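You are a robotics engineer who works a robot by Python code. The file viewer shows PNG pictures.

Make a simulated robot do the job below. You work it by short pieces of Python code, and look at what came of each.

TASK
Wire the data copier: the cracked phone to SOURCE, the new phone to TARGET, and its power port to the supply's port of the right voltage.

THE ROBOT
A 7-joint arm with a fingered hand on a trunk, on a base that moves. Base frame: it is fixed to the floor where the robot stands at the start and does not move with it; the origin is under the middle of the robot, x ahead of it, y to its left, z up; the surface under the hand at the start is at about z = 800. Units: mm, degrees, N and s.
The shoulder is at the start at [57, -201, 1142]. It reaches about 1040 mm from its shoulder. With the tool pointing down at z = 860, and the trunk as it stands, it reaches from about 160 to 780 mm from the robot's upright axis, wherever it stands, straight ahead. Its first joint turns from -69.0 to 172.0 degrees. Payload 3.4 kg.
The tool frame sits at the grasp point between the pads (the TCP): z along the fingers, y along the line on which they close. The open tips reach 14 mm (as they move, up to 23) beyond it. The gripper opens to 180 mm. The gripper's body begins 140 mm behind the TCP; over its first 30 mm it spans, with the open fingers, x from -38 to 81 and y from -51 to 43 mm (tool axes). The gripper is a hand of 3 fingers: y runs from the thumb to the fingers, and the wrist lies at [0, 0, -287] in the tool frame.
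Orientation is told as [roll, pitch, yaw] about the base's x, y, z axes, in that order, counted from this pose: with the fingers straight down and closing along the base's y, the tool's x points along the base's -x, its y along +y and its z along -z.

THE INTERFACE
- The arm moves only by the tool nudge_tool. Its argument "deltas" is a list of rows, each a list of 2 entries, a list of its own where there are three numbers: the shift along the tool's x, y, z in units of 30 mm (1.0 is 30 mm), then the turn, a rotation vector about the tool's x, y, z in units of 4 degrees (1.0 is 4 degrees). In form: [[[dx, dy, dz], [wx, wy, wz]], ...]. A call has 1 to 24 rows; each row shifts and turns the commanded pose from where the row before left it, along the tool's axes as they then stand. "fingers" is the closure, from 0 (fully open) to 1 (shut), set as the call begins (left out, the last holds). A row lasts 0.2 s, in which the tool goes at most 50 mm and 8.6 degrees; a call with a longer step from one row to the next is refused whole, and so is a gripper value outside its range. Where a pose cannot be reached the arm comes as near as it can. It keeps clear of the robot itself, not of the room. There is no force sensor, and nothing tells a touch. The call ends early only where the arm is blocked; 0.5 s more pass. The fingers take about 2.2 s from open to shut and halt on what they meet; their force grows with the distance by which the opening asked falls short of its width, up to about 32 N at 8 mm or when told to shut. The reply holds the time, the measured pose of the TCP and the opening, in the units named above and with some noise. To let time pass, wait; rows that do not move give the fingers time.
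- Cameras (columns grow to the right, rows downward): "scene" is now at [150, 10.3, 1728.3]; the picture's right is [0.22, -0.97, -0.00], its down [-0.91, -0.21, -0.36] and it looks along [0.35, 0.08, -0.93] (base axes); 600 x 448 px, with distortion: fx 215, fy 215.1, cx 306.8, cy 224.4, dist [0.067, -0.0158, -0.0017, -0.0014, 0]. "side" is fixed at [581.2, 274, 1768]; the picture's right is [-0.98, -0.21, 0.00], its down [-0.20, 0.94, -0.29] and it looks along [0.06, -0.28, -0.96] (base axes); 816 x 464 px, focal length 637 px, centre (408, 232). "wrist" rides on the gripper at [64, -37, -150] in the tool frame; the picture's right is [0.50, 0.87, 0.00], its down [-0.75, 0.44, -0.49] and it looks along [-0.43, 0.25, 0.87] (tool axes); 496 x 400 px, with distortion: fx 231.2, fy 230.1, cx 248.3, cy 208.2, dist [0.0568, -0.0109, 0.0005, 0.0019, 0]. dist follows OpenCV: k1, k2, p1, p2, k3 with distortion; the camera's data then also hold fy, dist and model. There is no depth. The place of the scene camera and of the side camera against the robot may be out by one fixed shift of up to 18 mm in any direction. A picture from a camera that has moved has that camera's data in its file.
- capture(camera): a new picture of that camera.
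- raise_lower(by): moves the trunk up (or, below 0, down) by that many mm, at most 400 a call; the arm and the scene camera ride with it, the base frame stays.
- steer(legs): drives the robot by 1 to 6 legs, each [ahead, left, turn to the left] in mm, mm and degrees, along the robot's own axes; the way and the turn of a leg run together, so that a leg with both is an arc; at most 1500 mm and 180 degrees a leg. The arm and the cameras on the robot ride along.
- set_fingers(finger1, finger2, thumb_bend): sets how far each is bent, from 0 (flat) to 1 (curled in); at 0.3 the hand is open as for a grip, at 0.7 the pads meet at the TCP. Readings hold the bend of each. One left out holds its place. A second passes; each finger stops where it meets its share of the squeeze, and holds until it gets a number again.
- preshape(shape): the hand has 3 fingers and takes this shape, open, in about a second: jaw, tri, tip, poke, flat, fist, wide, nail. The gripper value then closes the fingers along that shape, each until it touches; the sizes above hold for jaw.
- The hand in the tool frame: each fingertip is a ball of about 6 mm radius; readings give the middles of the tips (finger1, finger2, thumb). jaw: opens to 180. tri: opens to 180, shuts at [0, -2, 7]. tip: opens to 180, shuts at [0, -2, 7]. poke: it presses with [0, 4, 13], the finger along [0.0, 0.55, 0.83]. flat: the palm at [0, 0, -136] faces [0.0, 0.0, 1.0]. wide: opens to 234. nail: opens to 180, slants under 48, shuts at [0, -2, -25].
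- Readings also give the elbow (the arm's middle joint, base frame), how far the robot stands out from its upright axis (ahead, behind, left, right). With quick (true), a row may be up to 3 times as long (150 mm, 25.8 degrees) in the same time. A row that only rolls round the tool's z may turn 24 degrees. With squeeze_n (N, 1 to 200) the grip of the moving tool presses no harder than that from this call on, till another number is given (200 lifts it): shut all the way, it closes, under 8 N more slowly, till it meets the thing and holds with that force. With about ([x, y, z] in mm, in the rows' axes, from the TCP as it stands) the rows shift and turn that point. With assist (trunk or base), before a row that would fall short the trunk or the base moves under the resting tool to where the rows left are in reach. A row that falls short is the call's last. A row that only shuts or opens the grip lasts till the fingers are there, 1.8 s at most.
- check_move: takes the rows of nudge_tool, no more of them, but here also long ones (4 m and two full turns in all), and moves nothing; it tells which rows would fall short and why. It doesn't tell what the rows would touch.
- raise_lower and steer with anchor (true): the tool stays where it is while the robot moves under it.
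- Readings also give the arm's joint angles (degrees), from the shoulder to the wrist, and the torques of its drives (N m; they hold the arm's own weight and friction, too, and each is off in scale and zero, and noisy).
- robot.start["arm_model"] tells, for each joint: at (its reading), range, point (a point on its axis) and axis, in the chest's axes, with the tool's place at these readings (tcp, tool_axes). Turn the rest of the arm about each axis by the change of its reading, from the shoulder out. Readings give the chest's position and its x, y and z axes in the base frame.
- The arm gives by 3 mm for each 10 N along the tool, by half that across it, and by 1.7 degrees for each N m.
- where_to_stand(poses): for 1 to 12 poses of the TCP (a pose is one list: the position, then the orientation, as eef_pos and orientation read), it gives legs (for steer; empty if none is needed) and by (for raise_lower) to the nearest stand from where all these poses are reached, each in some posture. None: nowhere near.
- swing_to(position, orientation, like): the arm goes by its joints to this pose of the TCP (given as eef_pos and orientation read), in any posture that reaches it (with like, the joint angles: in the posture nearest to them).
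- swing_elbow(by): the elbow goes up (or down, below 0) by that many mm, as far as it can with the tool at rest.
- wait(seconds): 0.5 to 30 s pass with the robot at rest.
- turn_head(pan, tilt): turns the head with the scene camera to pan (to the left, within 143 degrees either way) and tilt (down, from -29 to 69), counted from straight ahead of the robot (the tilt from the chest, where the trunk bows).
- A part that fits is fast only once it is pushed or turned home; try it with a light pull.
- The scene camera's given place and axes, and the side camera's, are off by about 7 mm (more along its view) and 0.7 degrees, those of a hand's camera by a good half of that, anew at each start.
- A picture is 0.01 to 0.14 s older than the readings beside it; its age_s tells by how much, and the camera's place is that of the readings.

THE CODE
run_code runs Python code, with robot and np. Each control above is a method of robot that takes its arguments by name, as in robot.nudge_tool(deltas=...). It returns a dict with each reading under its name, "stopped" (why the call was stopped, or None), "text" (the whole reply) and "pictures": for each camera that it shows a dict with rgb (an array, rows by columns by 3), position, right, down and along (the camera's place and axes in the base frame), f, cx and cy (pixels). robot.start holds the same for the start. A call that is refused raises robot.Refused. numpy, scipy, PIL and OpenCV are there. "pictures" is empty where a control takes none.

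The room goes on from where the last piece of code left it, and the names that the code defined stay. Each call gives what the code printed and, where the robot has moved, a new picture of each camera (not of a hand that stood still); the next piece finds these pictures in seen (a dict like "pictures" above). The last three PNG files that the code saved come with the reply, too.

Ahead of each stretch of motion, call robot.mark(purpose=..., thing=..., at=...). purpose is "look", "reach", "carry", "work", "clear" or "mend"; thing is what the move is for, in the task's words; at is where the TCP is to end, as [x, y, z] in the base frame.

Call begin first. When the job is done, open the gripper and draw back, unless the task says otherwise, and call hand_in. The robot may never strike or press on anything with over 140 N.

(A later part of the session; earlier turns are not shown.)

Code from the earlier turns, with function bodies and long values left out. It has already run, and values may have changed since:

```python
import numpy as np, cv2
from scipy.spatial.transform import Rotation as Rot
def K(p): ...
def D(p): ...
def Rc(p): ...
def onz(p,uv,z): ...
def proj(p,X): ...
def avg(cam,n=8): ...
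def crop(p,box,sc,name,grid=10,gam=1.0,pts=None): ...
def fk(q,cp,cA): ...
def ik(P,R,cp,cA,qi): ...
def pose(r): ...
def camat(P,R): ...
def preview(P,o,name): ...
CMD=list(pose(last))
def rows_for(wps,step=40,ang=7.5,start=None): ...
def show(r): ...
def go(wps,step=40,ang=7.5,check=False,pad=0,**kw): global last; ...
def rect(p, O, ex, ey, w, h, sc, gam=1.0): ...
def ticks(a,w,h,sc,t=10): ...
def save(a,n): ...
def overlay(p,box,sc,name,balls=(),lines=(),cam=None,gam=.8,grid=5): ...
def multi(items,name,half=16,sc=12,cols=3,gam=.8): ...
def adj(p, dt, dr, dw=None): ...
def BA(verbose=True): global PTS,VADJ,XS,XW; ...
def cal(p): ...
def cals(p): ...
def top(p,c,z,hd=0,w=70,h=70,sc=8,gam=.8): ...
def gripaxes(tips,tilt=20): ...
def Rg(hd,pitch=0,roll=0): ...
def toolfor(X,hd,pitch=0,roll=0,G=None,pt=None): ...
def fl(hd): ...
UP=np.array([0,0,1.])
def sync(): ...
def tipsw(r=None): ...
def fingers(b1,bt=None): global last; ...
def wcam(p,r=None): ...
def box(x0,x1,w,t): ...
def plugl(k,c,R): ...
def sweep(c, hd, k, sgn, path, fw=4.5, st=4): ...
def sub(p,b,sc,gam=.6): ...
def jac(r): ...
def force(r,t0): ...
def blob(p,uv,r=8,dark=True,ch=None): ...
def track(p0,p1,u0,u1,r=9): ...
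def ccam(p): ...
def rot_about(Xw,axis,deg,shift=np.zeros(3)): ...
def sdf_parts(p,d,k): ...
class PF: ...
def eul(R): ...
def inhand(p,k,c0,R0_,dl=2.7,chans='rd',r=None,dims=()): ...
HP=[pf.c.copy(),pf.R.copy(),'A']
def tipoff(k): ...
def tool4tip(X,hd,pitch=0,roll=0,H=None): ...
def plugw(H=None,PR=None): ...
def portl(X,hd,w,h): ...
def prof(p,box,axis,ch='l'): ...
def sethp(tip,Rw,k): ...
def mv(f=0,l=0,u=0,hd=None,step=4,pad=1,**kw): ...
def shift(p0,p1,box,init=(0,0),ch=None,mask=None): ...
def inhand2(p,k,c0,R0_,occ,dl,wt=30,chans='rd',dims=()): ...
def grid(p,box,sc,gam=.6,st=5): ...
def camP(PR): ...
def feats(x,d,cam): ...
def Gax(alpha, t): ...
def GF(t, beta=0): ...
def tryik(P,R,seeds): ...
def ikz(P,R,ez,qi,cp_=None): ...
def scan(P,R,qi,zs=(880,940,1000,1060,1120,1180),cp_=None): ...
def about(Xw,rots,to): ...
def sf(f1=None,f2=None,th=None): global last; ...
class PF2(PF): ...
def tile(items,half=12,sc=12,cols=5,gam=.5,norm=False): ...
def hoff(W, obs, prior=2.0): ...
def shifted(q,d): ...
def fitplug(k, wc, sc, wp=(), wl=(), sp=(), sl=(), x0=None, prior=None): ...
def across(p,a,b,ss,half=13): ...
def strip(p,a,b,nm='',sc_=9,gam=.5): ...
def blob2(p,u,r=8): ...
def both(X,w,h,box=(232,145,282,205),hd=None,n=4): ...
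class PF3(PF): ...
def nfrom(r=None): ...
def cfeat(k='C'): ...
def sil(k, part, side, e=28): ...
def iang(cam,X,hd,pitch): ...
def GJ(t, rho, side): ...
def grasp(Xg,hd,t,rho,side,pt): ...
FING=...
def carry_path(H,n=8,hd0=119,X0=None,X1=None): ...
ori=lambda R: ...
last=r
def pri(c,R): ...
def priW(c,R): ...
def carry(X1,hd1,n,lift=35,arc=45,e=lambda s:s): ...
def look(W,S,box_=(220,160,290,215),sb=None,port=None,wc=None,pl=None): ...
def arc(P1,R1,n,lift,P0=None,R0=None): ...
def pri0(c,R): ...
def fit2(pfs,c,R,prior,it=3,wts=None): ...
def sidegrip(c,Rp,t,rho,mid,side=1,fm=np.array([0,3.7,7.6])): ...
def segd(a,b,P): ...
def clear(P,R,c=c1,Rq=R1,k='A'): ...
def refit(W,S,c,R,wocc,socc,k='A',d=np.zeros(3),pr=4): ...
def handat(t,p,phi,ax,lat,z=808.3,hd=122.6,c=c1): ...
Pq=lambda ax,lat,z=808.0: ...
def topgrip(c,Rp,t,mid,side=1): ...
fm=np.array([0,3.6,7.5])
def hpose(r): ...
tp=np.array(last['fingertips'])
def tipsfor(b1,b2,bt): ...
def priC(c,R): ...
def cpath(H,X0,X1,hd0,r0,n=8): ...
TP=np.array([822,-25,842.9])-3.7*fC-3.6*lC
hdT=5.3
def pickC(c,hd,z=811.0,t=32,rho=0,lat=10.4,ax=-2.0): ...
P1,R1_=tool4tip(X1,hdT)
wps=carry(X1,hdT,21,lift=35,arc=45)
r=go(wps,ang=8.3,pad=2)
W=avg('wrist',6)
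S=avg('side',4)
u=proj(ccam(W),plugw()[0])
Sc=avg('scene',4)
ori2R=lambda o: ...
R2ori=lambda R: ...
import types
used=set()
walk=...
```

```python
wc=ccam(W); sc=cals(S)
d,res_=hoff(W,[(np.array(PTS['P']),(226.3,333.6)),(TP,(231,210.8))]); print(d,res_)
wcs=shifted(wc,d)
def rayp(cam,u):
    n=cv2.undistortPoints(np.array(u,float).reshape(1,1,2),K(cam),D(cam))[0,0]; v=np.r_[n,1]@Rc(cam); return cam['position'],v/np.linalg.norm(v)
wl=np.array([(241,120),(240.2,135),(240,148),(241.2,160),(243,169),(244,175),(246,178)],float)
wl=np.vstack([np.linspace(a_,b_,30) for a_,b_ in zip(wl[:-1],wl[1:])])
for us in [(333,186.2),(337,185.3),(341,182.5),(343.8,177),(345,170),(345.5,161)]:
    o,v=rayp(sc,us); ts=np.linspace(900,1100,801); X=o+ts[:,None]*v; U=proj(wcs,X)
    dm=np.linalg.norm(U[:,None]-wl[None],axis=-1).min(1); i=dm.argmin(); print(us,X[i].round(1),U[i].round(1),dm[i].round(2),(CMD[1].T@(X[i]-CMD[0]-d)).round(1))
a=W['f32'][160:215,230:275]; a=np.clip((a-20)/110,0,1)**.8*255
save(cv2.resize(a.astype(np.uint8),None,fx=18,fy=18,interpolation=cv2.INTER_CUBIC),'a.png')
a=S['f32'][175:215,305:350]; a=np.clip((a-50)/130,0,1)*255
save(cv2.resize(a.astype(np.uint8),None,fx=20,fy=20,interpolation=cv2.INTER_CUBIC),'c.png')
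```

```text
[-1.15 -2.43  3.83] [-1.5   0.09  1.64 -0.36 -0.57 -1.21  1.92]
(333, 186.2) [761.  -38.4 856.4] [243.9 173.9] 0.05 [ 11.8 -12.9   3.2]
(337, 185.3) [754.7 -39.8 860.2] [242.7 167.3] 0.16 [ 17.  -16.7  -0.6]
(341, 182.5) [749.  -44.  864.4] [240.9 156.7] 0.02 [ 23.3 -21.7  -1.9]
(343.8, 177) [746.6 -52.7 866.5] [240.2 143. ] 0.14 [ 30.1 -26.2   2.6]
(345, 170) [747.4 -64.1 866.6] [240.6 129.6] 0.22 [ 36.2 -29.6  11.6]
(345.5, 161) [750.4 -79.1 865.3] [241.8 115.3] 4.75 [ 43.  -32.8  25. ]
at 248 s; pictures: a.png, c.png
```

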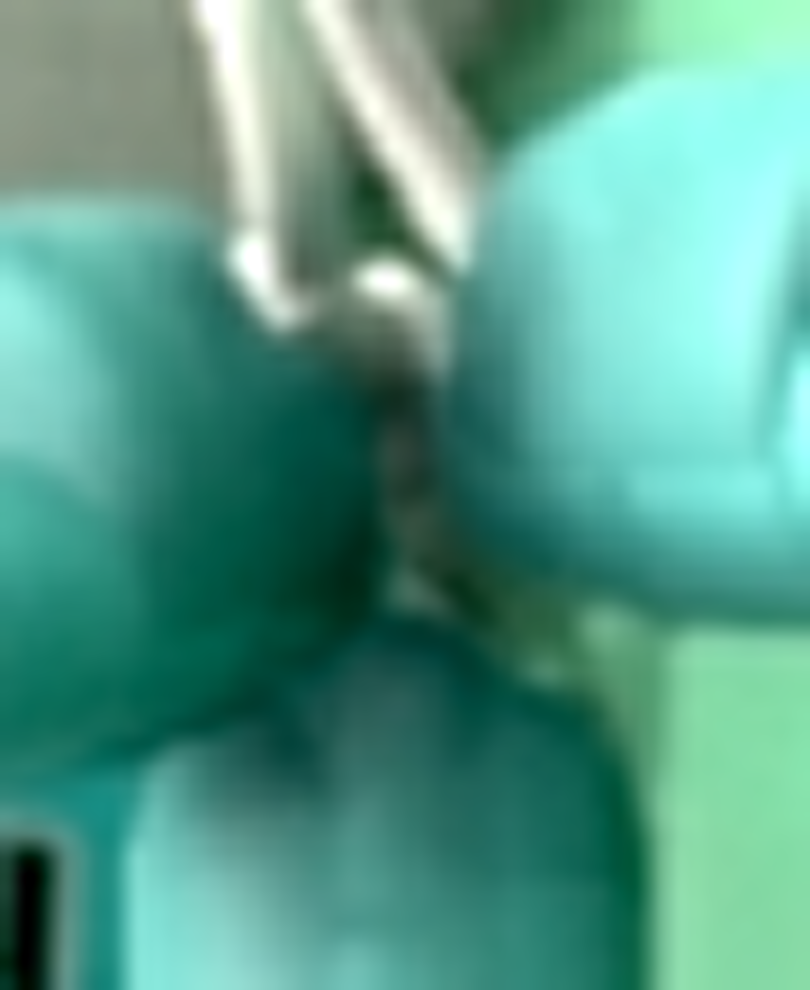

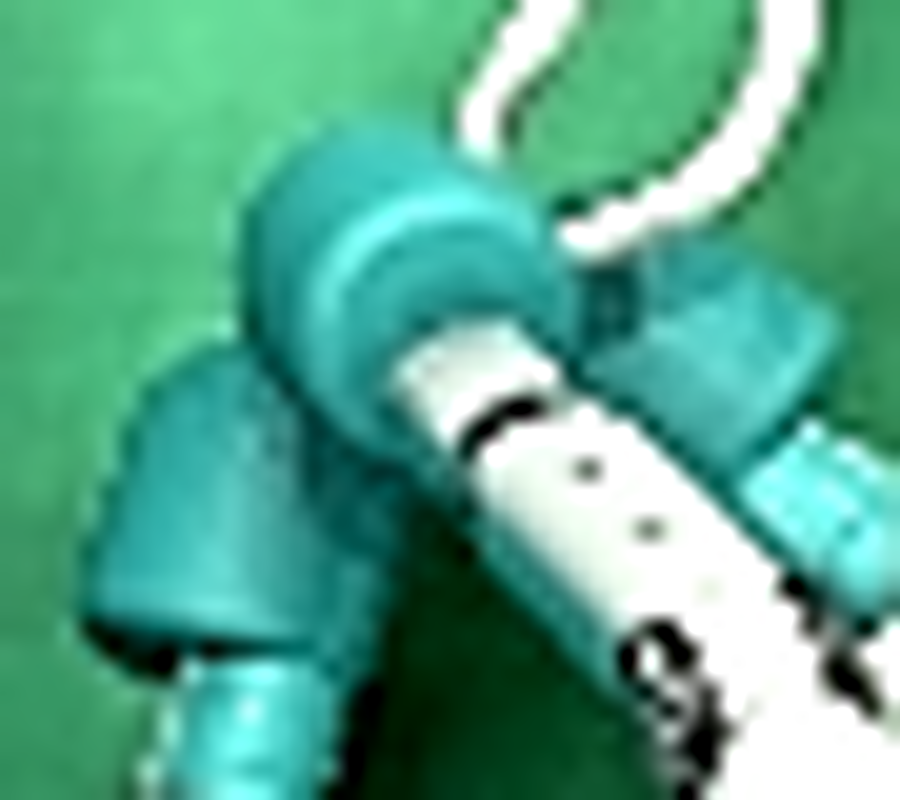

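```python
a_=np.array([-.57,.65,.5]); a_/=np.linalg.norm(a_); n_=np.array([.74,.67,.06]); n_-=a_*(a_@n_); n_/=np.linalg.norm(n_)
Rp_=np.c_[a_,np.cross(-n_,a_),-n_]; cen=np.array([12.5,-11.5,3.5])+20*a_
HP[:]=[cen,Rp_,'C']; print(cen,plugw())
look(W,S,(212,165,272,225),wc=wcs,pl=plugl('C',CMD[0]+d+CMD[1]@cen,CMD[1]@Rp_),sb=(300,165,360,215))
for h_,rl in((40,75),(50,75),(60,75),(50,60)):
    f_,l_=fl(h_); Xs=np.array([752,-50,807.])+17*f_
    P_,R_=tool4tip(Xs+UP*22,h_,0,rl); print(h_,P_,R2ori(R_),(P_+np.array(last['fingertips'])@R_.T)[:,2]-22)
    go(arc(P_,R_,10,15),check=True,ang=8.3); scan(P_,R_,last['joint angles'],zs=(1000,1060,1120))
```

```text
[ 1.09  1.52 13.51] (array([789.06, -30.54, 826.78]), array([ 11.72, -41.11,  -9.72]))
40 [746.08 -54.04 840.61] [ 14.91 -28.99  -9.27] [806.8  816.07 810.53]
20 every row is in reach
fingertips at the last pose, as now bent (base frame): [[741.0, -47.0, 829.0], [754.0, -49.0, 839.0], [750.0, -58.0, 833.0]]
    1000 [  49.   59.  -32.   98. -114.   74.  119.] 0.0
    1060 [  65.   66.  -56.   97. -107.   64.  123.] 0.0
    1120 [ 89.  68. -88.  97. -99.  54. 126.] 0.0
50 [746.87 -55.01 840.61] [ 14.91 -28.99   0.73] [806.8  816.07 810.53]
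20 every row is in reach
fingertips at the last pose, as now bent (base frame): [[741.0, -49.0, 829.0], [754.0, -49.0, 839.0], [751.0, -58.0, 833.0]]
    1000 [  49.   59.  -32.   93. -107.   73.  104.] 0.0
    1060 [ 65.  66. -56.  93. -98.  62. 107.] 0.0
    1120 [ 90.  69. -90.  93. -89.  52. 108.] 0.0
60 [747.82 -55.82 840.61] [ 14.91 -28.99  10.73] [806.8  816.07 810.53]
20 every row is in reach
fingertips at the last pose, as now bent (base frame): [[741.0, -51.0, 829.0], [754.0, -49.0, 839.0], [753.0, -58.0, 833.0]]
    1000 [  50.   58.  -32.   88. -101.   74.   90.] 0.0
    1060 [ 66.  66. -58.  88. -90.  63.  91.] 0.0
    1120 [ 90.  68. -92.  88. -79.  52.  90.] 0.0
50 [744.59 -53.09 840.03] [  2.22 -39.77   7.95] [804.37 816.09 811.55]
10 every row is in reach
fingertips at the last pose, as now bent (base frame): [[741.0, -49.0, 827.0], [752.0, -48.0, 839.0], [750.0, -58.0, 834.0]]
    1000 [  43.   62.  -31.  106. -122.   66.  111.] 0.0
    1060 [  61.   69.  -55.  105. -117.   57.  118.] 0.0
    1120 [  89.   71.  -89.  105. -114.   48.  123.] 0.0
at 248 s; pictures: scene, wrist, side, a.png, c.png
```

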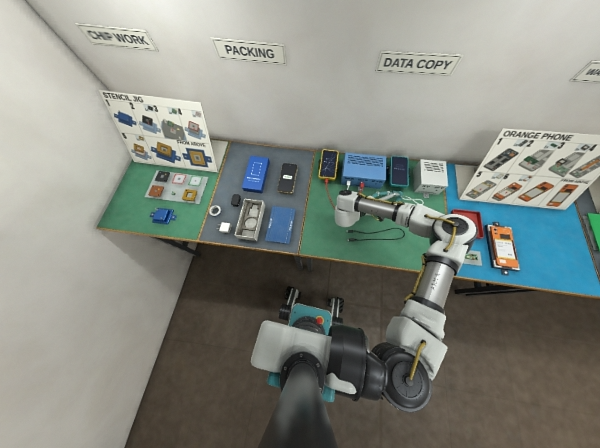

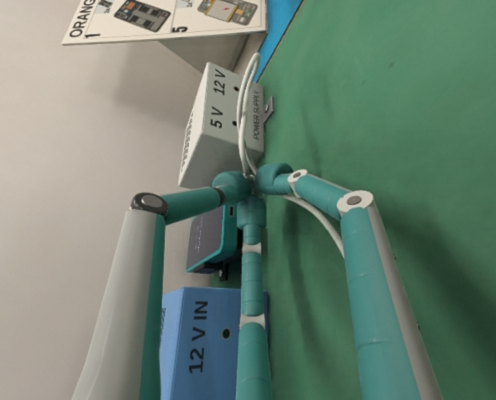

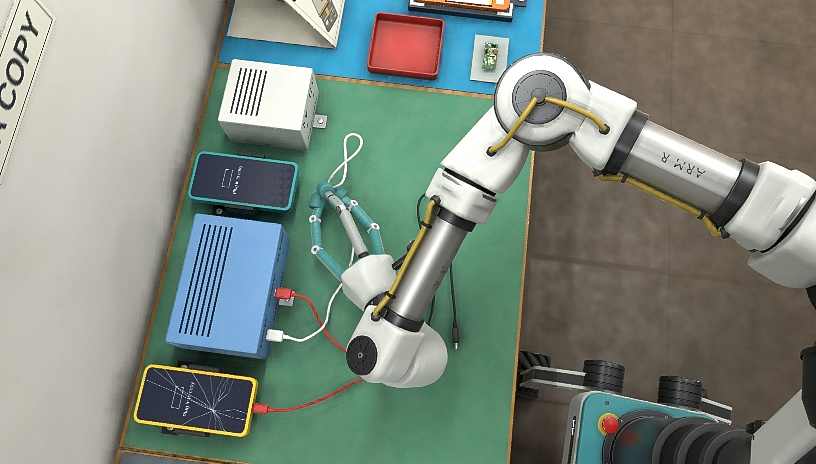

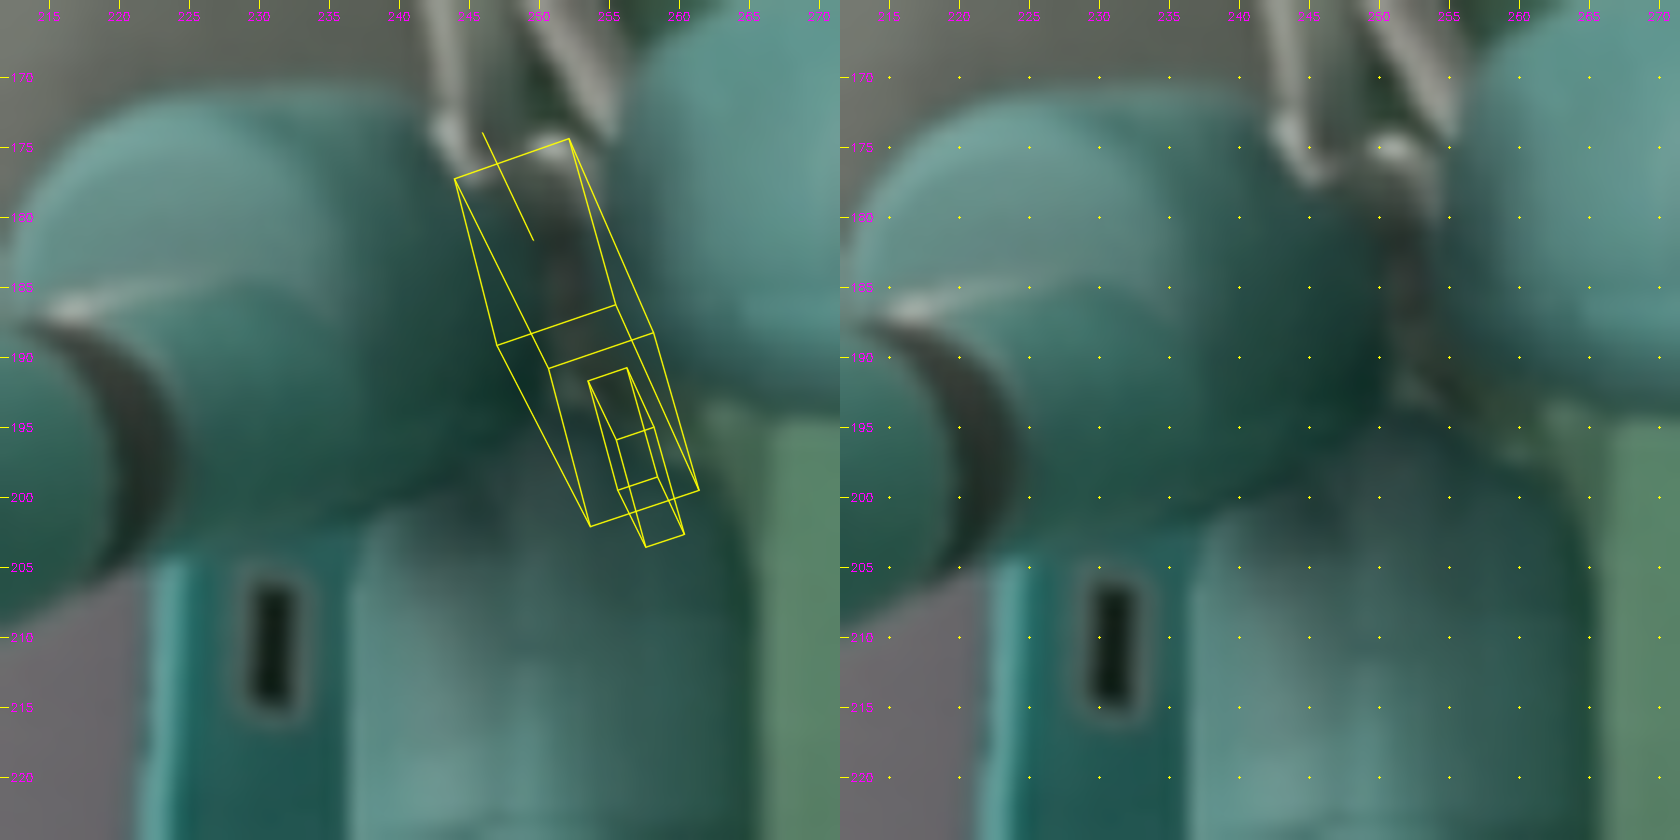

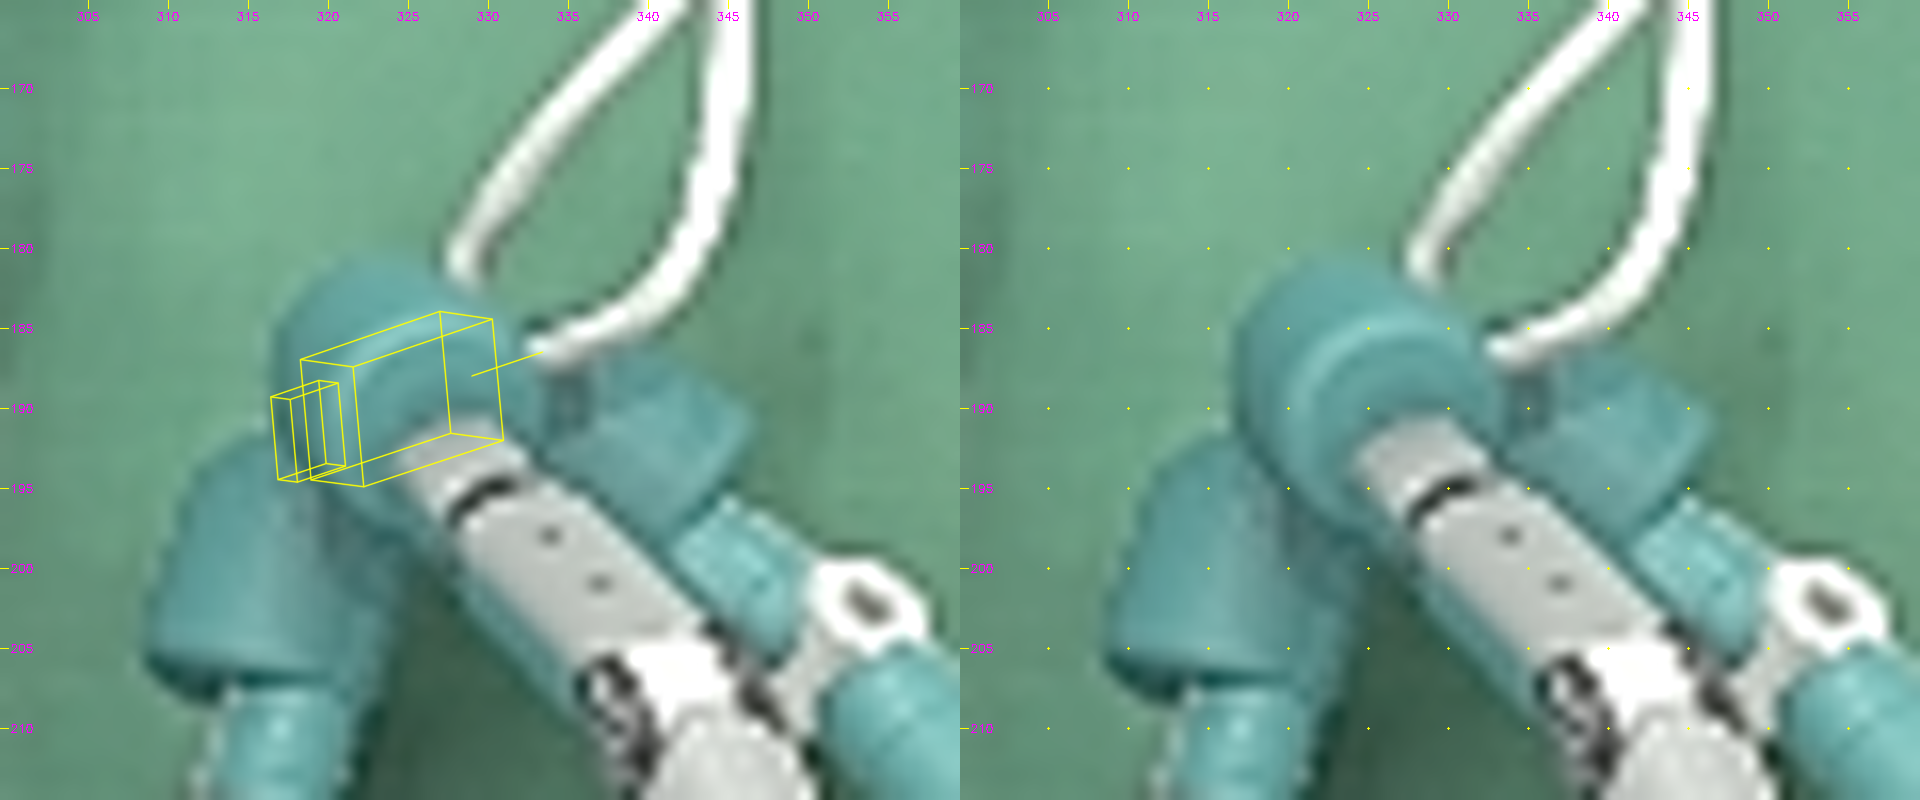

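```python
h_=30; f_,l_=fl(h_); Xs=np.array([745,-55,807.])+17*f_
P_,R_=tool4tip(Xs+UP*14,h_,0,80); print(P_,R2ori(R_),(P_+np.array(last['fingertips'])@R_.T)[:,2]-14)
wps=arc(P_,R_,13,14)
rows,_=rows_for(wps,40,8.3); txt=robot.check_move(deltas=rows)['text']; print(len(rows),txt)
if 'every row' in txt:
    robot.mark(purpose='mend',thing='white cable, USB-C plug (tipped in the grip)',at=[float(v) for v in P_-UP*14])
    r=go(wps,ang=8.3,pad=1); t0=np.array(r['joint torques']); print(r['elbow'],tipsw().round(1))
    W=avg('wrist',4); S=avg('side',3); look(W,S,(222,160,282,220))
```

```text
[738.98 -58.83 832.62] [ 18.52 -25.16 -20.91] [807.62 815.92 810.14]
13 every row is in reach
fingertips at the last pose, as now bent (base frame): [[735.0, -50.0, 822.0], [747.0, -55.0, 831.0], [741.0, -63.0, 825.0]]
t 251.7 pos [739.4, -58.9, 833.2] ori [18.2, -25.3, -20.9] w 0.0 stop None
 tips [[4.6, 5.2, 7.5], [-6.2, 2.7, 8.2], [0.6, -4.8, 7.5]] q [88.8, 68.6, -86.6, 98.9, -102.2, 56.4, 139.7] tq [15.34, 2.0, 12.41, 0.1, 0.79, -0.36, -0.29] cmd [739.  -58.8 832.6] [ 18.5 -25.2 -20.9]
[307.2, -302.6, 1118.9] [[740.3 -51.5 826.3]
 [749.2 -57.2 829.6]
 [741.5 -62.1 825.1]]
at 252 s; pictures: scene, wrist, side, a.png, c.png
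```

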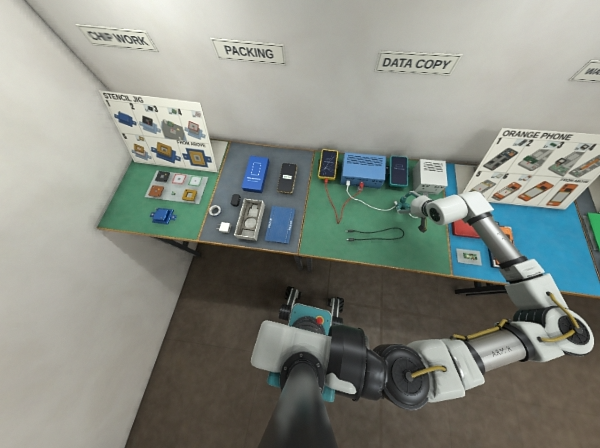

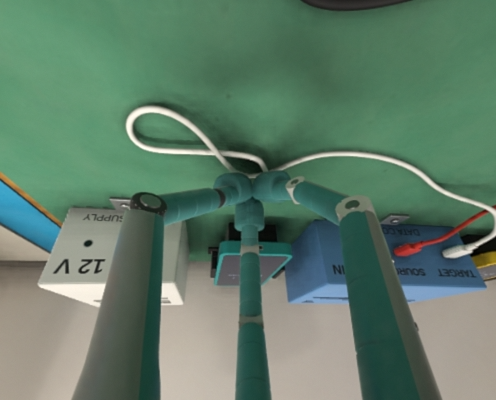

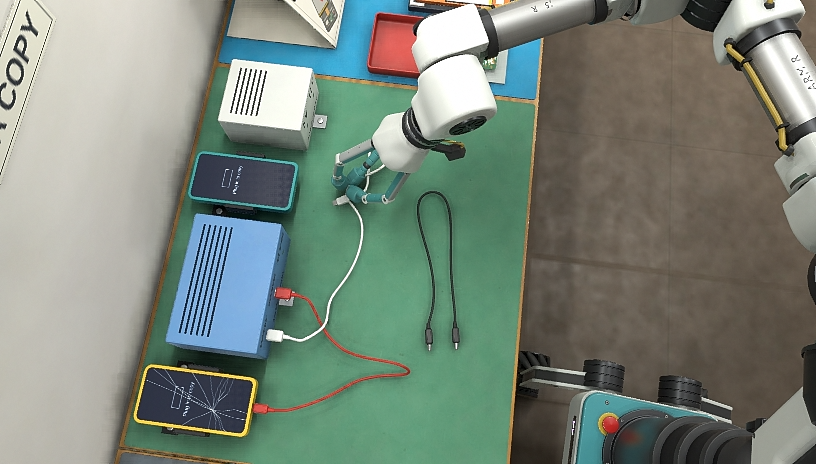

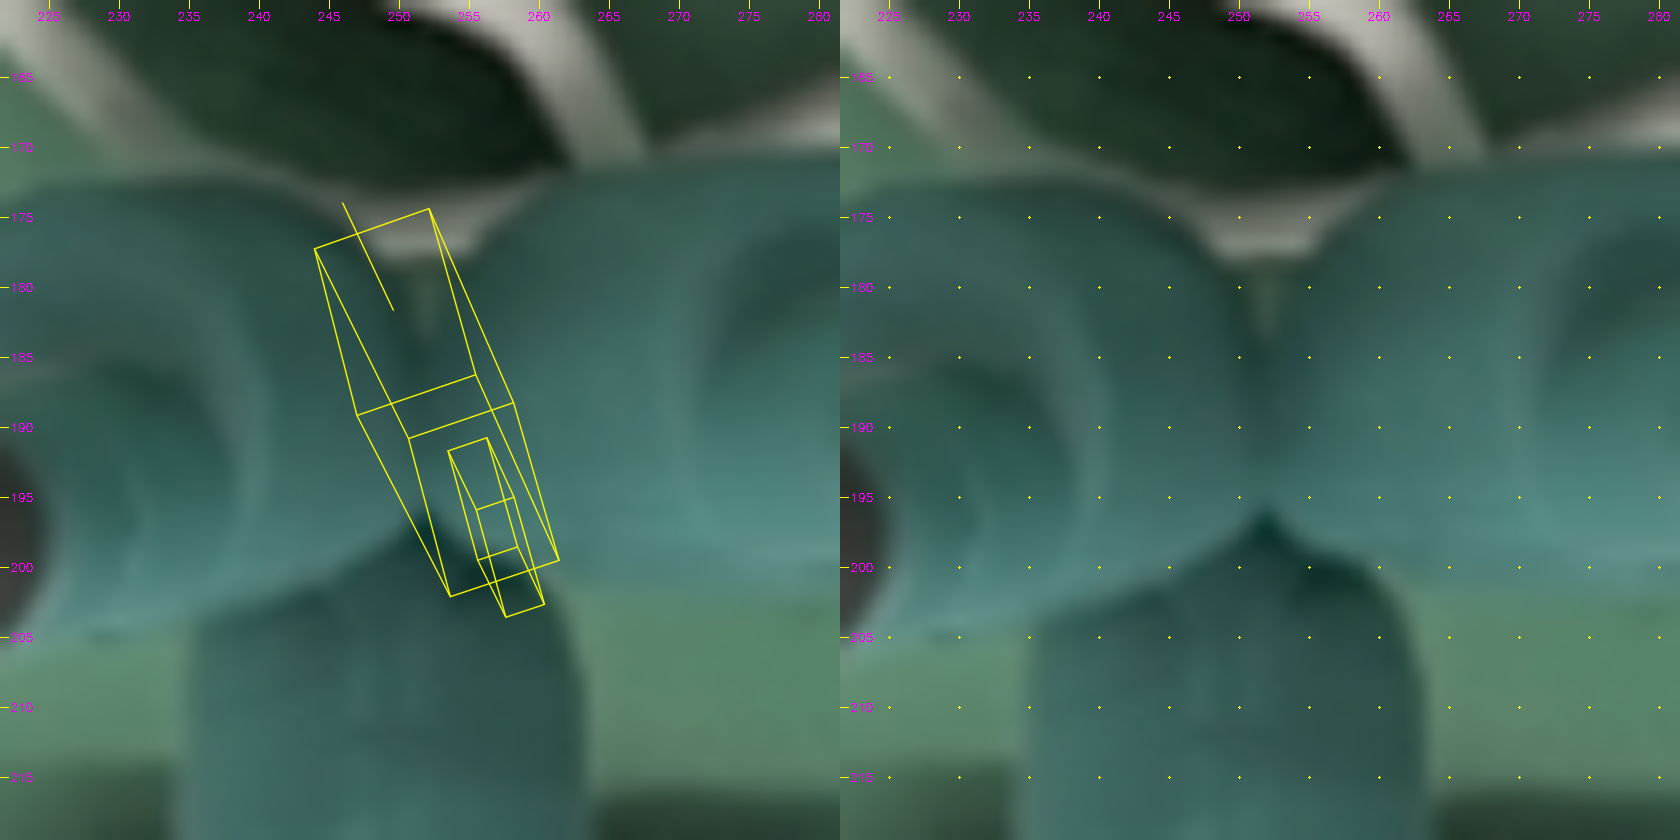

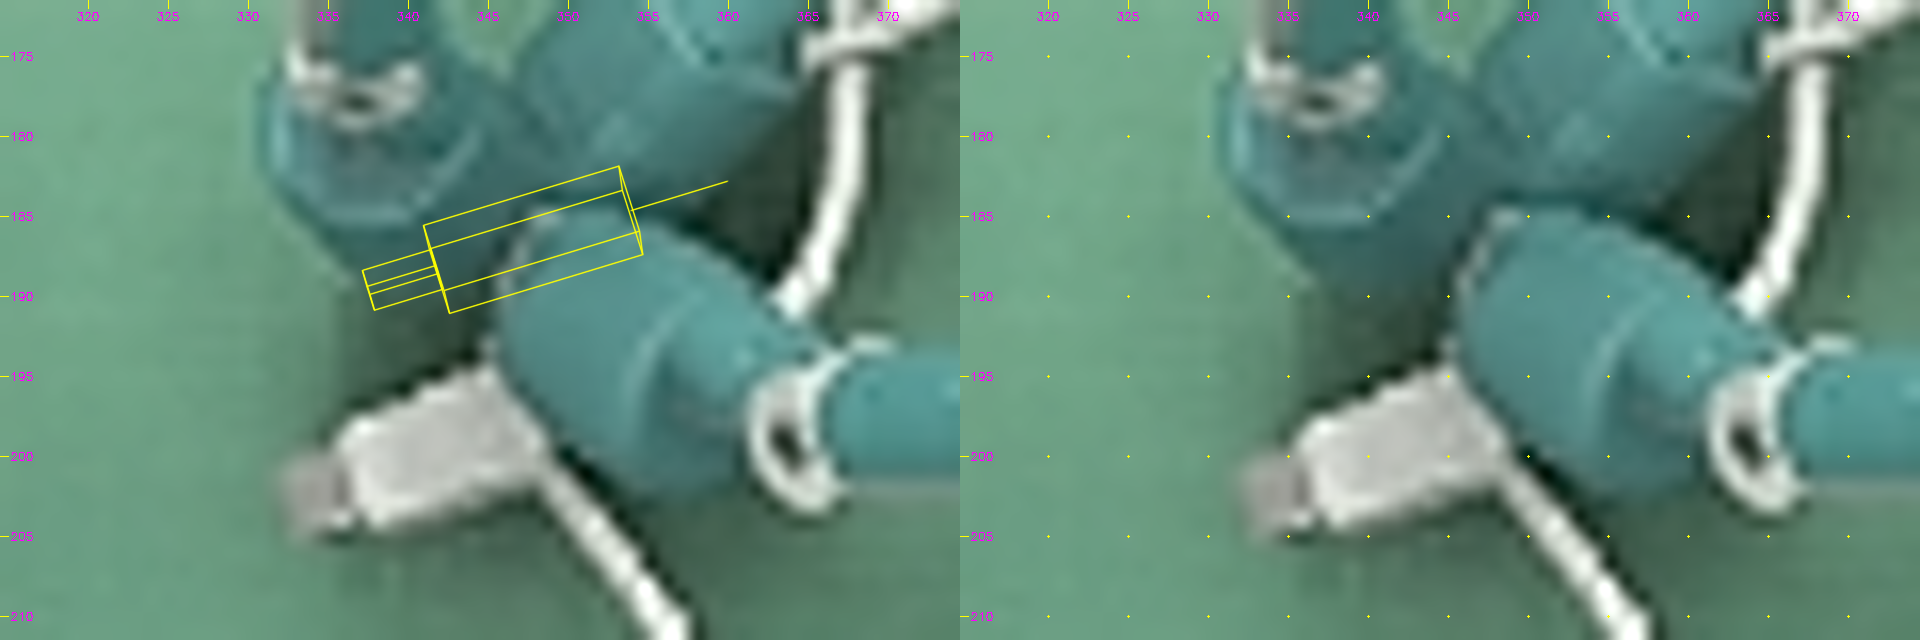

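```python
S=avg('side',8); sc=cals(S)
save(grid(S,(322,150,392,225),13,.9),'a.png')
save(top(sc,(755,-45),806,hd=30,w=70,h=70,sc=12),'b.png')
for u in [(332.7,203),(335.5,198.3),(337.8,204.6),(345,194.3),(348.5,200.3),(363.5,190.5)]: print(u,onz(sc,u,807).round(1))
print(fm,tp)
```

```text
(332.7, 203) [764.5 -27.7 807. ]
(335.5, 198.3) [762.  -36.3 807. ]
(337.8, 204.6) [755.9 -26.7 807. ]
(345, 194.3) [748.8 -46.  807. ]
(348.5, 200.3) [741.  -37.3 807. ]
(363.5, 190.5) [721.3 -58.4 807. ]
[0.  3.6 7.5] [[ 13.8   3.3   9. ]
 [ -4.3   0.4   7.4]
 [ -0.6 -18.2   8. ]]
at 252 s; pictures: a.png, b.png
```

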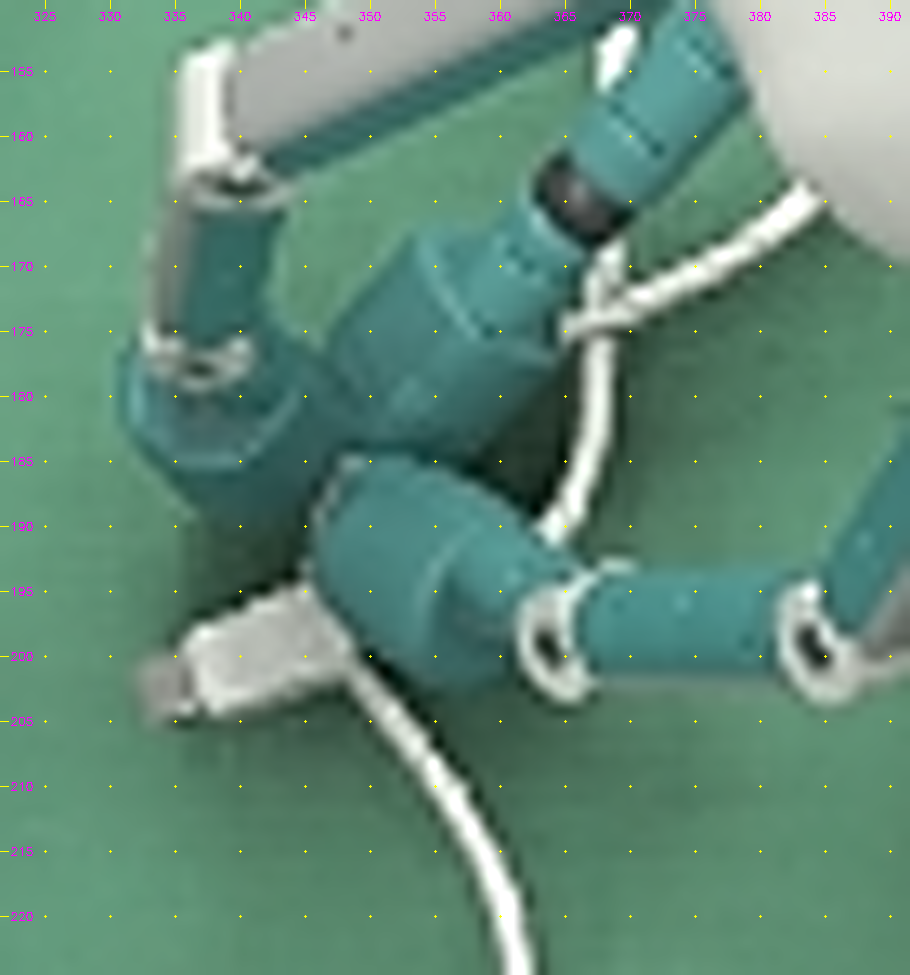

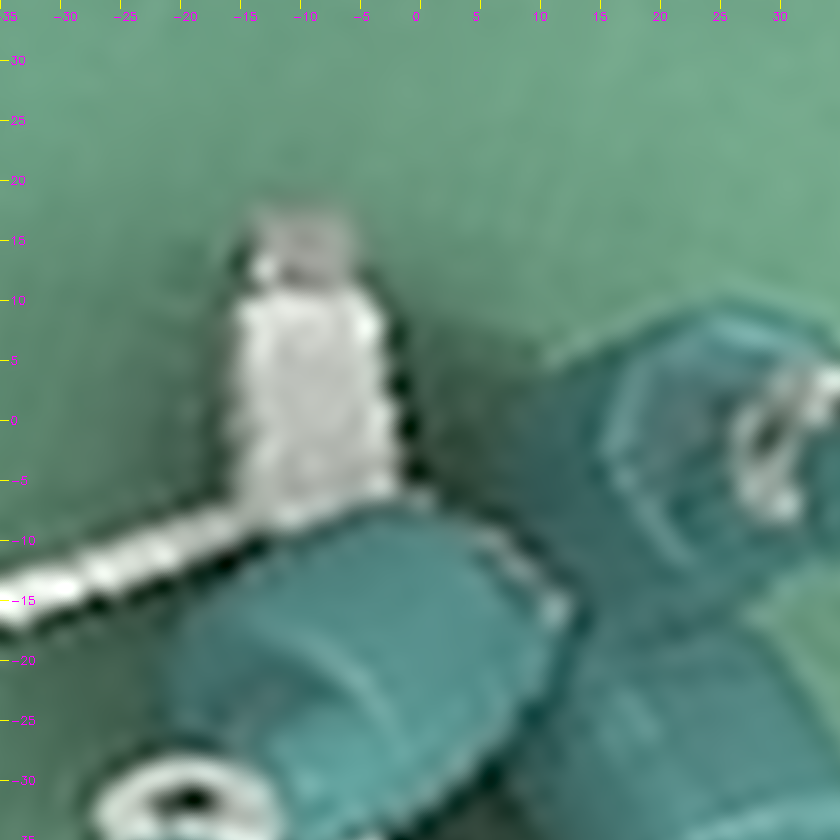

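```python
W=avg('wrist',4); wc=ccam(W); T_=CMD[0]+np.array(last['fingertips'])@CMD[1].T
ax=[np.array([CMD[0]+CMD[1]@np.array(FING[a],float),T_[i]]) for i,a in enumerate(('d1','d2','mt'))]
overlay(W,(205,155,305,240),10,'a.png',[(t_,6) for t_ in T_],ax,cam=wc,gam=.6)
overlay(S,(322,155,392,215),14,'c.png',[(t_,6) for t_ in T_],ax,cam=sc,gam=.8)
save(grid(W,(200,95,420,200),6,.7,st=10),'b.png')
```

```text
at 252 s; pictures: a.png, c.png, b.png
```

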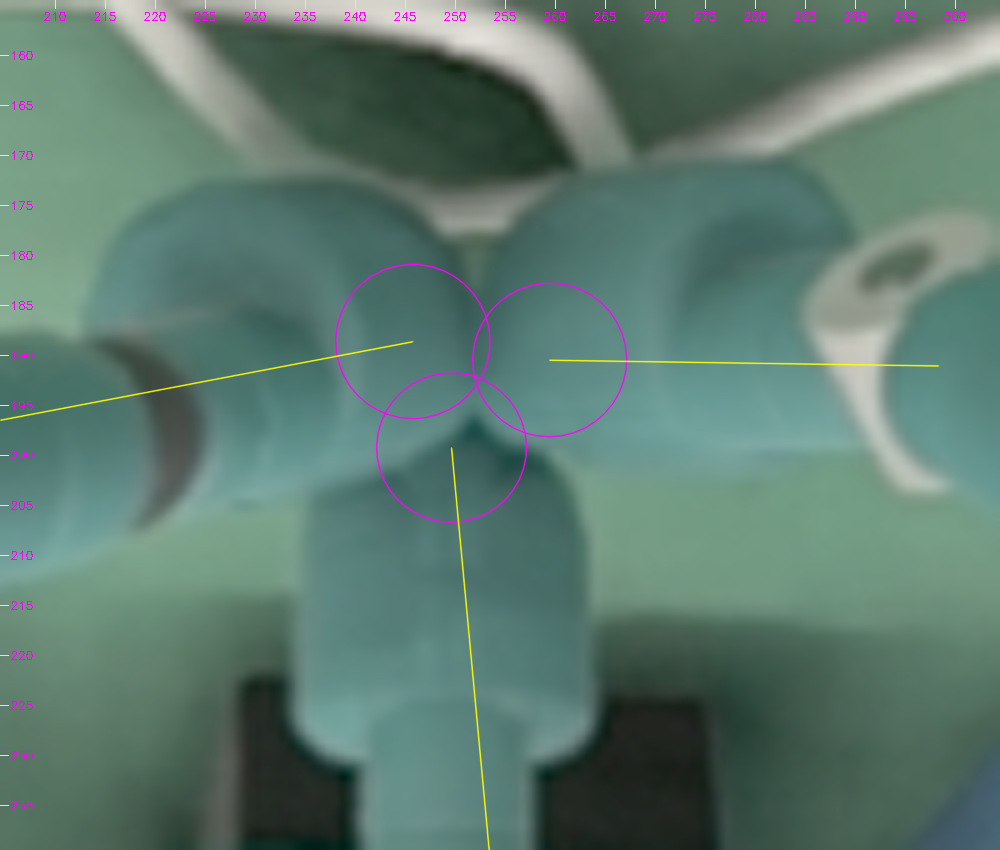

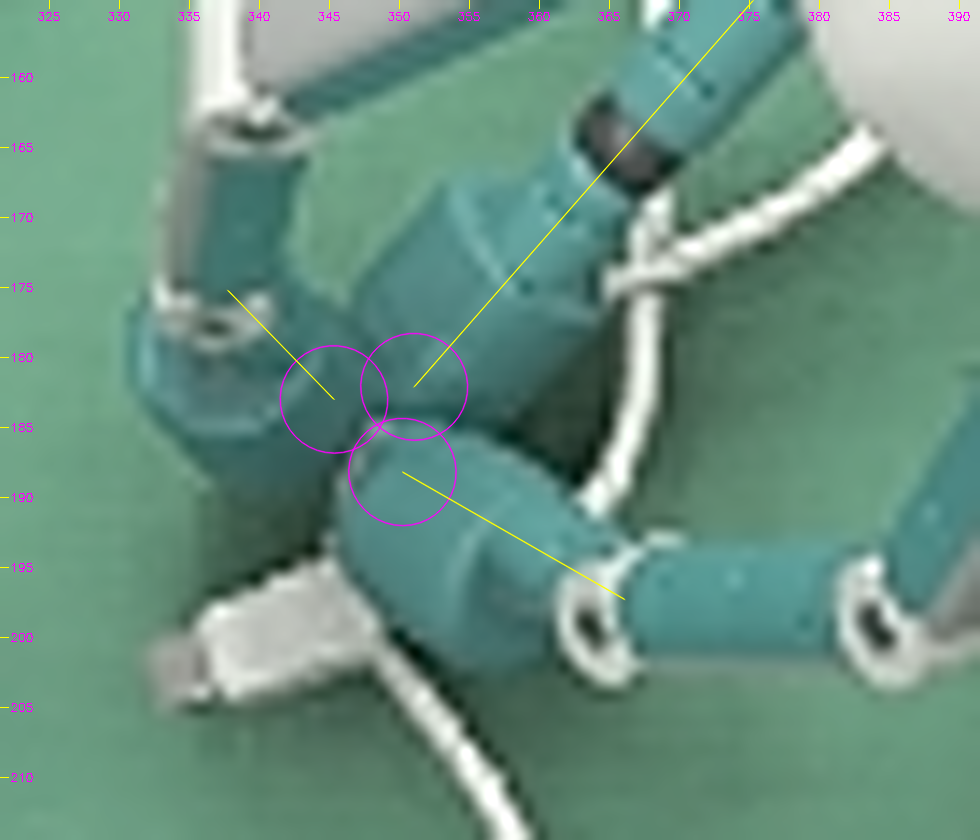

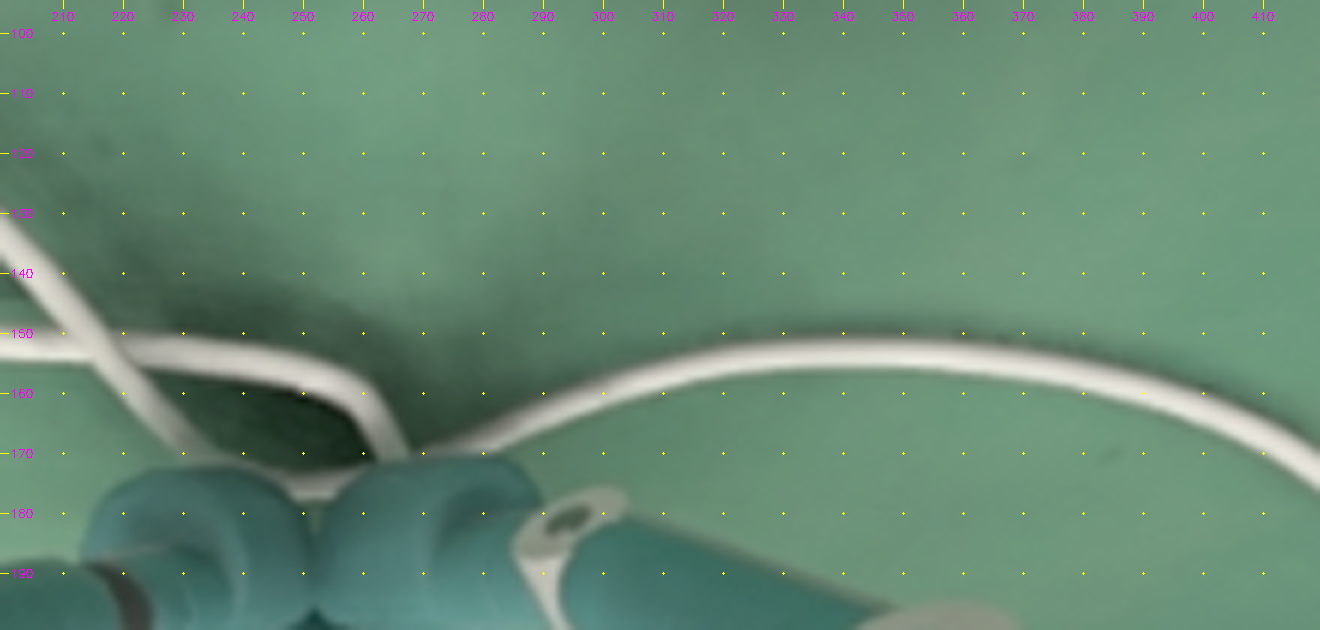

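```python
hdW=31.; fW,lW=fl(hdW)
cC=np.array([751.3,-36.3,804.4]); RC=Rg(hdW,0,0)
fm=np.array([0,3.6,7.5])
Pg,Rgw=topgrip(cC,RC,9,[-2.5,12.6,4.0],1)
print(Pg,R2ori(Rgw)); print((Pg+tipsfor(.695,.695,.60)@Rgw.T-cC)@RC)
wps=arc(Pg+UP*26+6*fW,Rgw,8,6)
rows,_=rows_for(wps,40,8.3); txt=robot.check_move(deltas=rows)['text']; print(len(rows),txt)
if 'every row' in txt:
    robot.mark(purpose='mend',thing='white cable, USB-C plug (slipped onto the mat): grip it anew',at=[float(v) for v in Pg])
    r=go(wps,ang=8.3,pad=0,squeeze_n=20); r=sf(.695,.695,.60); t0=np.array(r['joint torques']); print(r['elbow'],tipsw().round(1))
    W=avg('wrist',4); S=avg('side',4); u=proj(ccam(W),cC).astype(int)
    look(W,S,(u[0]-30,u[1]-30,u[0]+30,u[1]+25),pl=plugl('C',cC,RC),sb=(318,178,378,218))
```

```text
[743.52 -30.48 815.81] [ 0. -9. 31.]
[[ -9.38  12.56   2.91]
 [  4.38  12.56   5.09]
 [ -2.53 -19.5    4.2 ]]
8 every row is in reach
fingertips at the last pose, as now bent (base frame): [[743.0, -25.0, 835.0], [754.0, -20.0, 836.0], [752.0, -31.0, 836.0]]
t 253.8 pos [748.9, -26.4, 841.9] ori [0.3, -9.1, 30.7] w 0.0 stop None
 tips [[4.6, 5.2, 7.5], [-6.2, 2.7, 8.2], [0.6, -4.8, 7.5]] q [95.9, 51.2, -89.6, 77.9, -90.1, 80.0, 85.8] tq [21.13, -0.95, 11.57, -0.22, 0.74, 0.01, -0.3] cmd [748.7 -27.4 841.8] [ 0. -9. 31.]
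bend [0.69, 0.69, 0.6] tips [[7.4, 4.7, 6.5], [-7.5, 4.0, 7.1], [0.0, -29.7, 6.8]] pos [748.9, -26.2, 841.9] [0.2, -9.1, 30.7] None
[404.8, -233.3, 1135.6] [[741.1 -25.3 834.3]
 [754.2 -18.4 836.1]
 [765.  -51.2 835.1]]
at 255 s; pictures: scene, wrist, side, a.png, c.png
```

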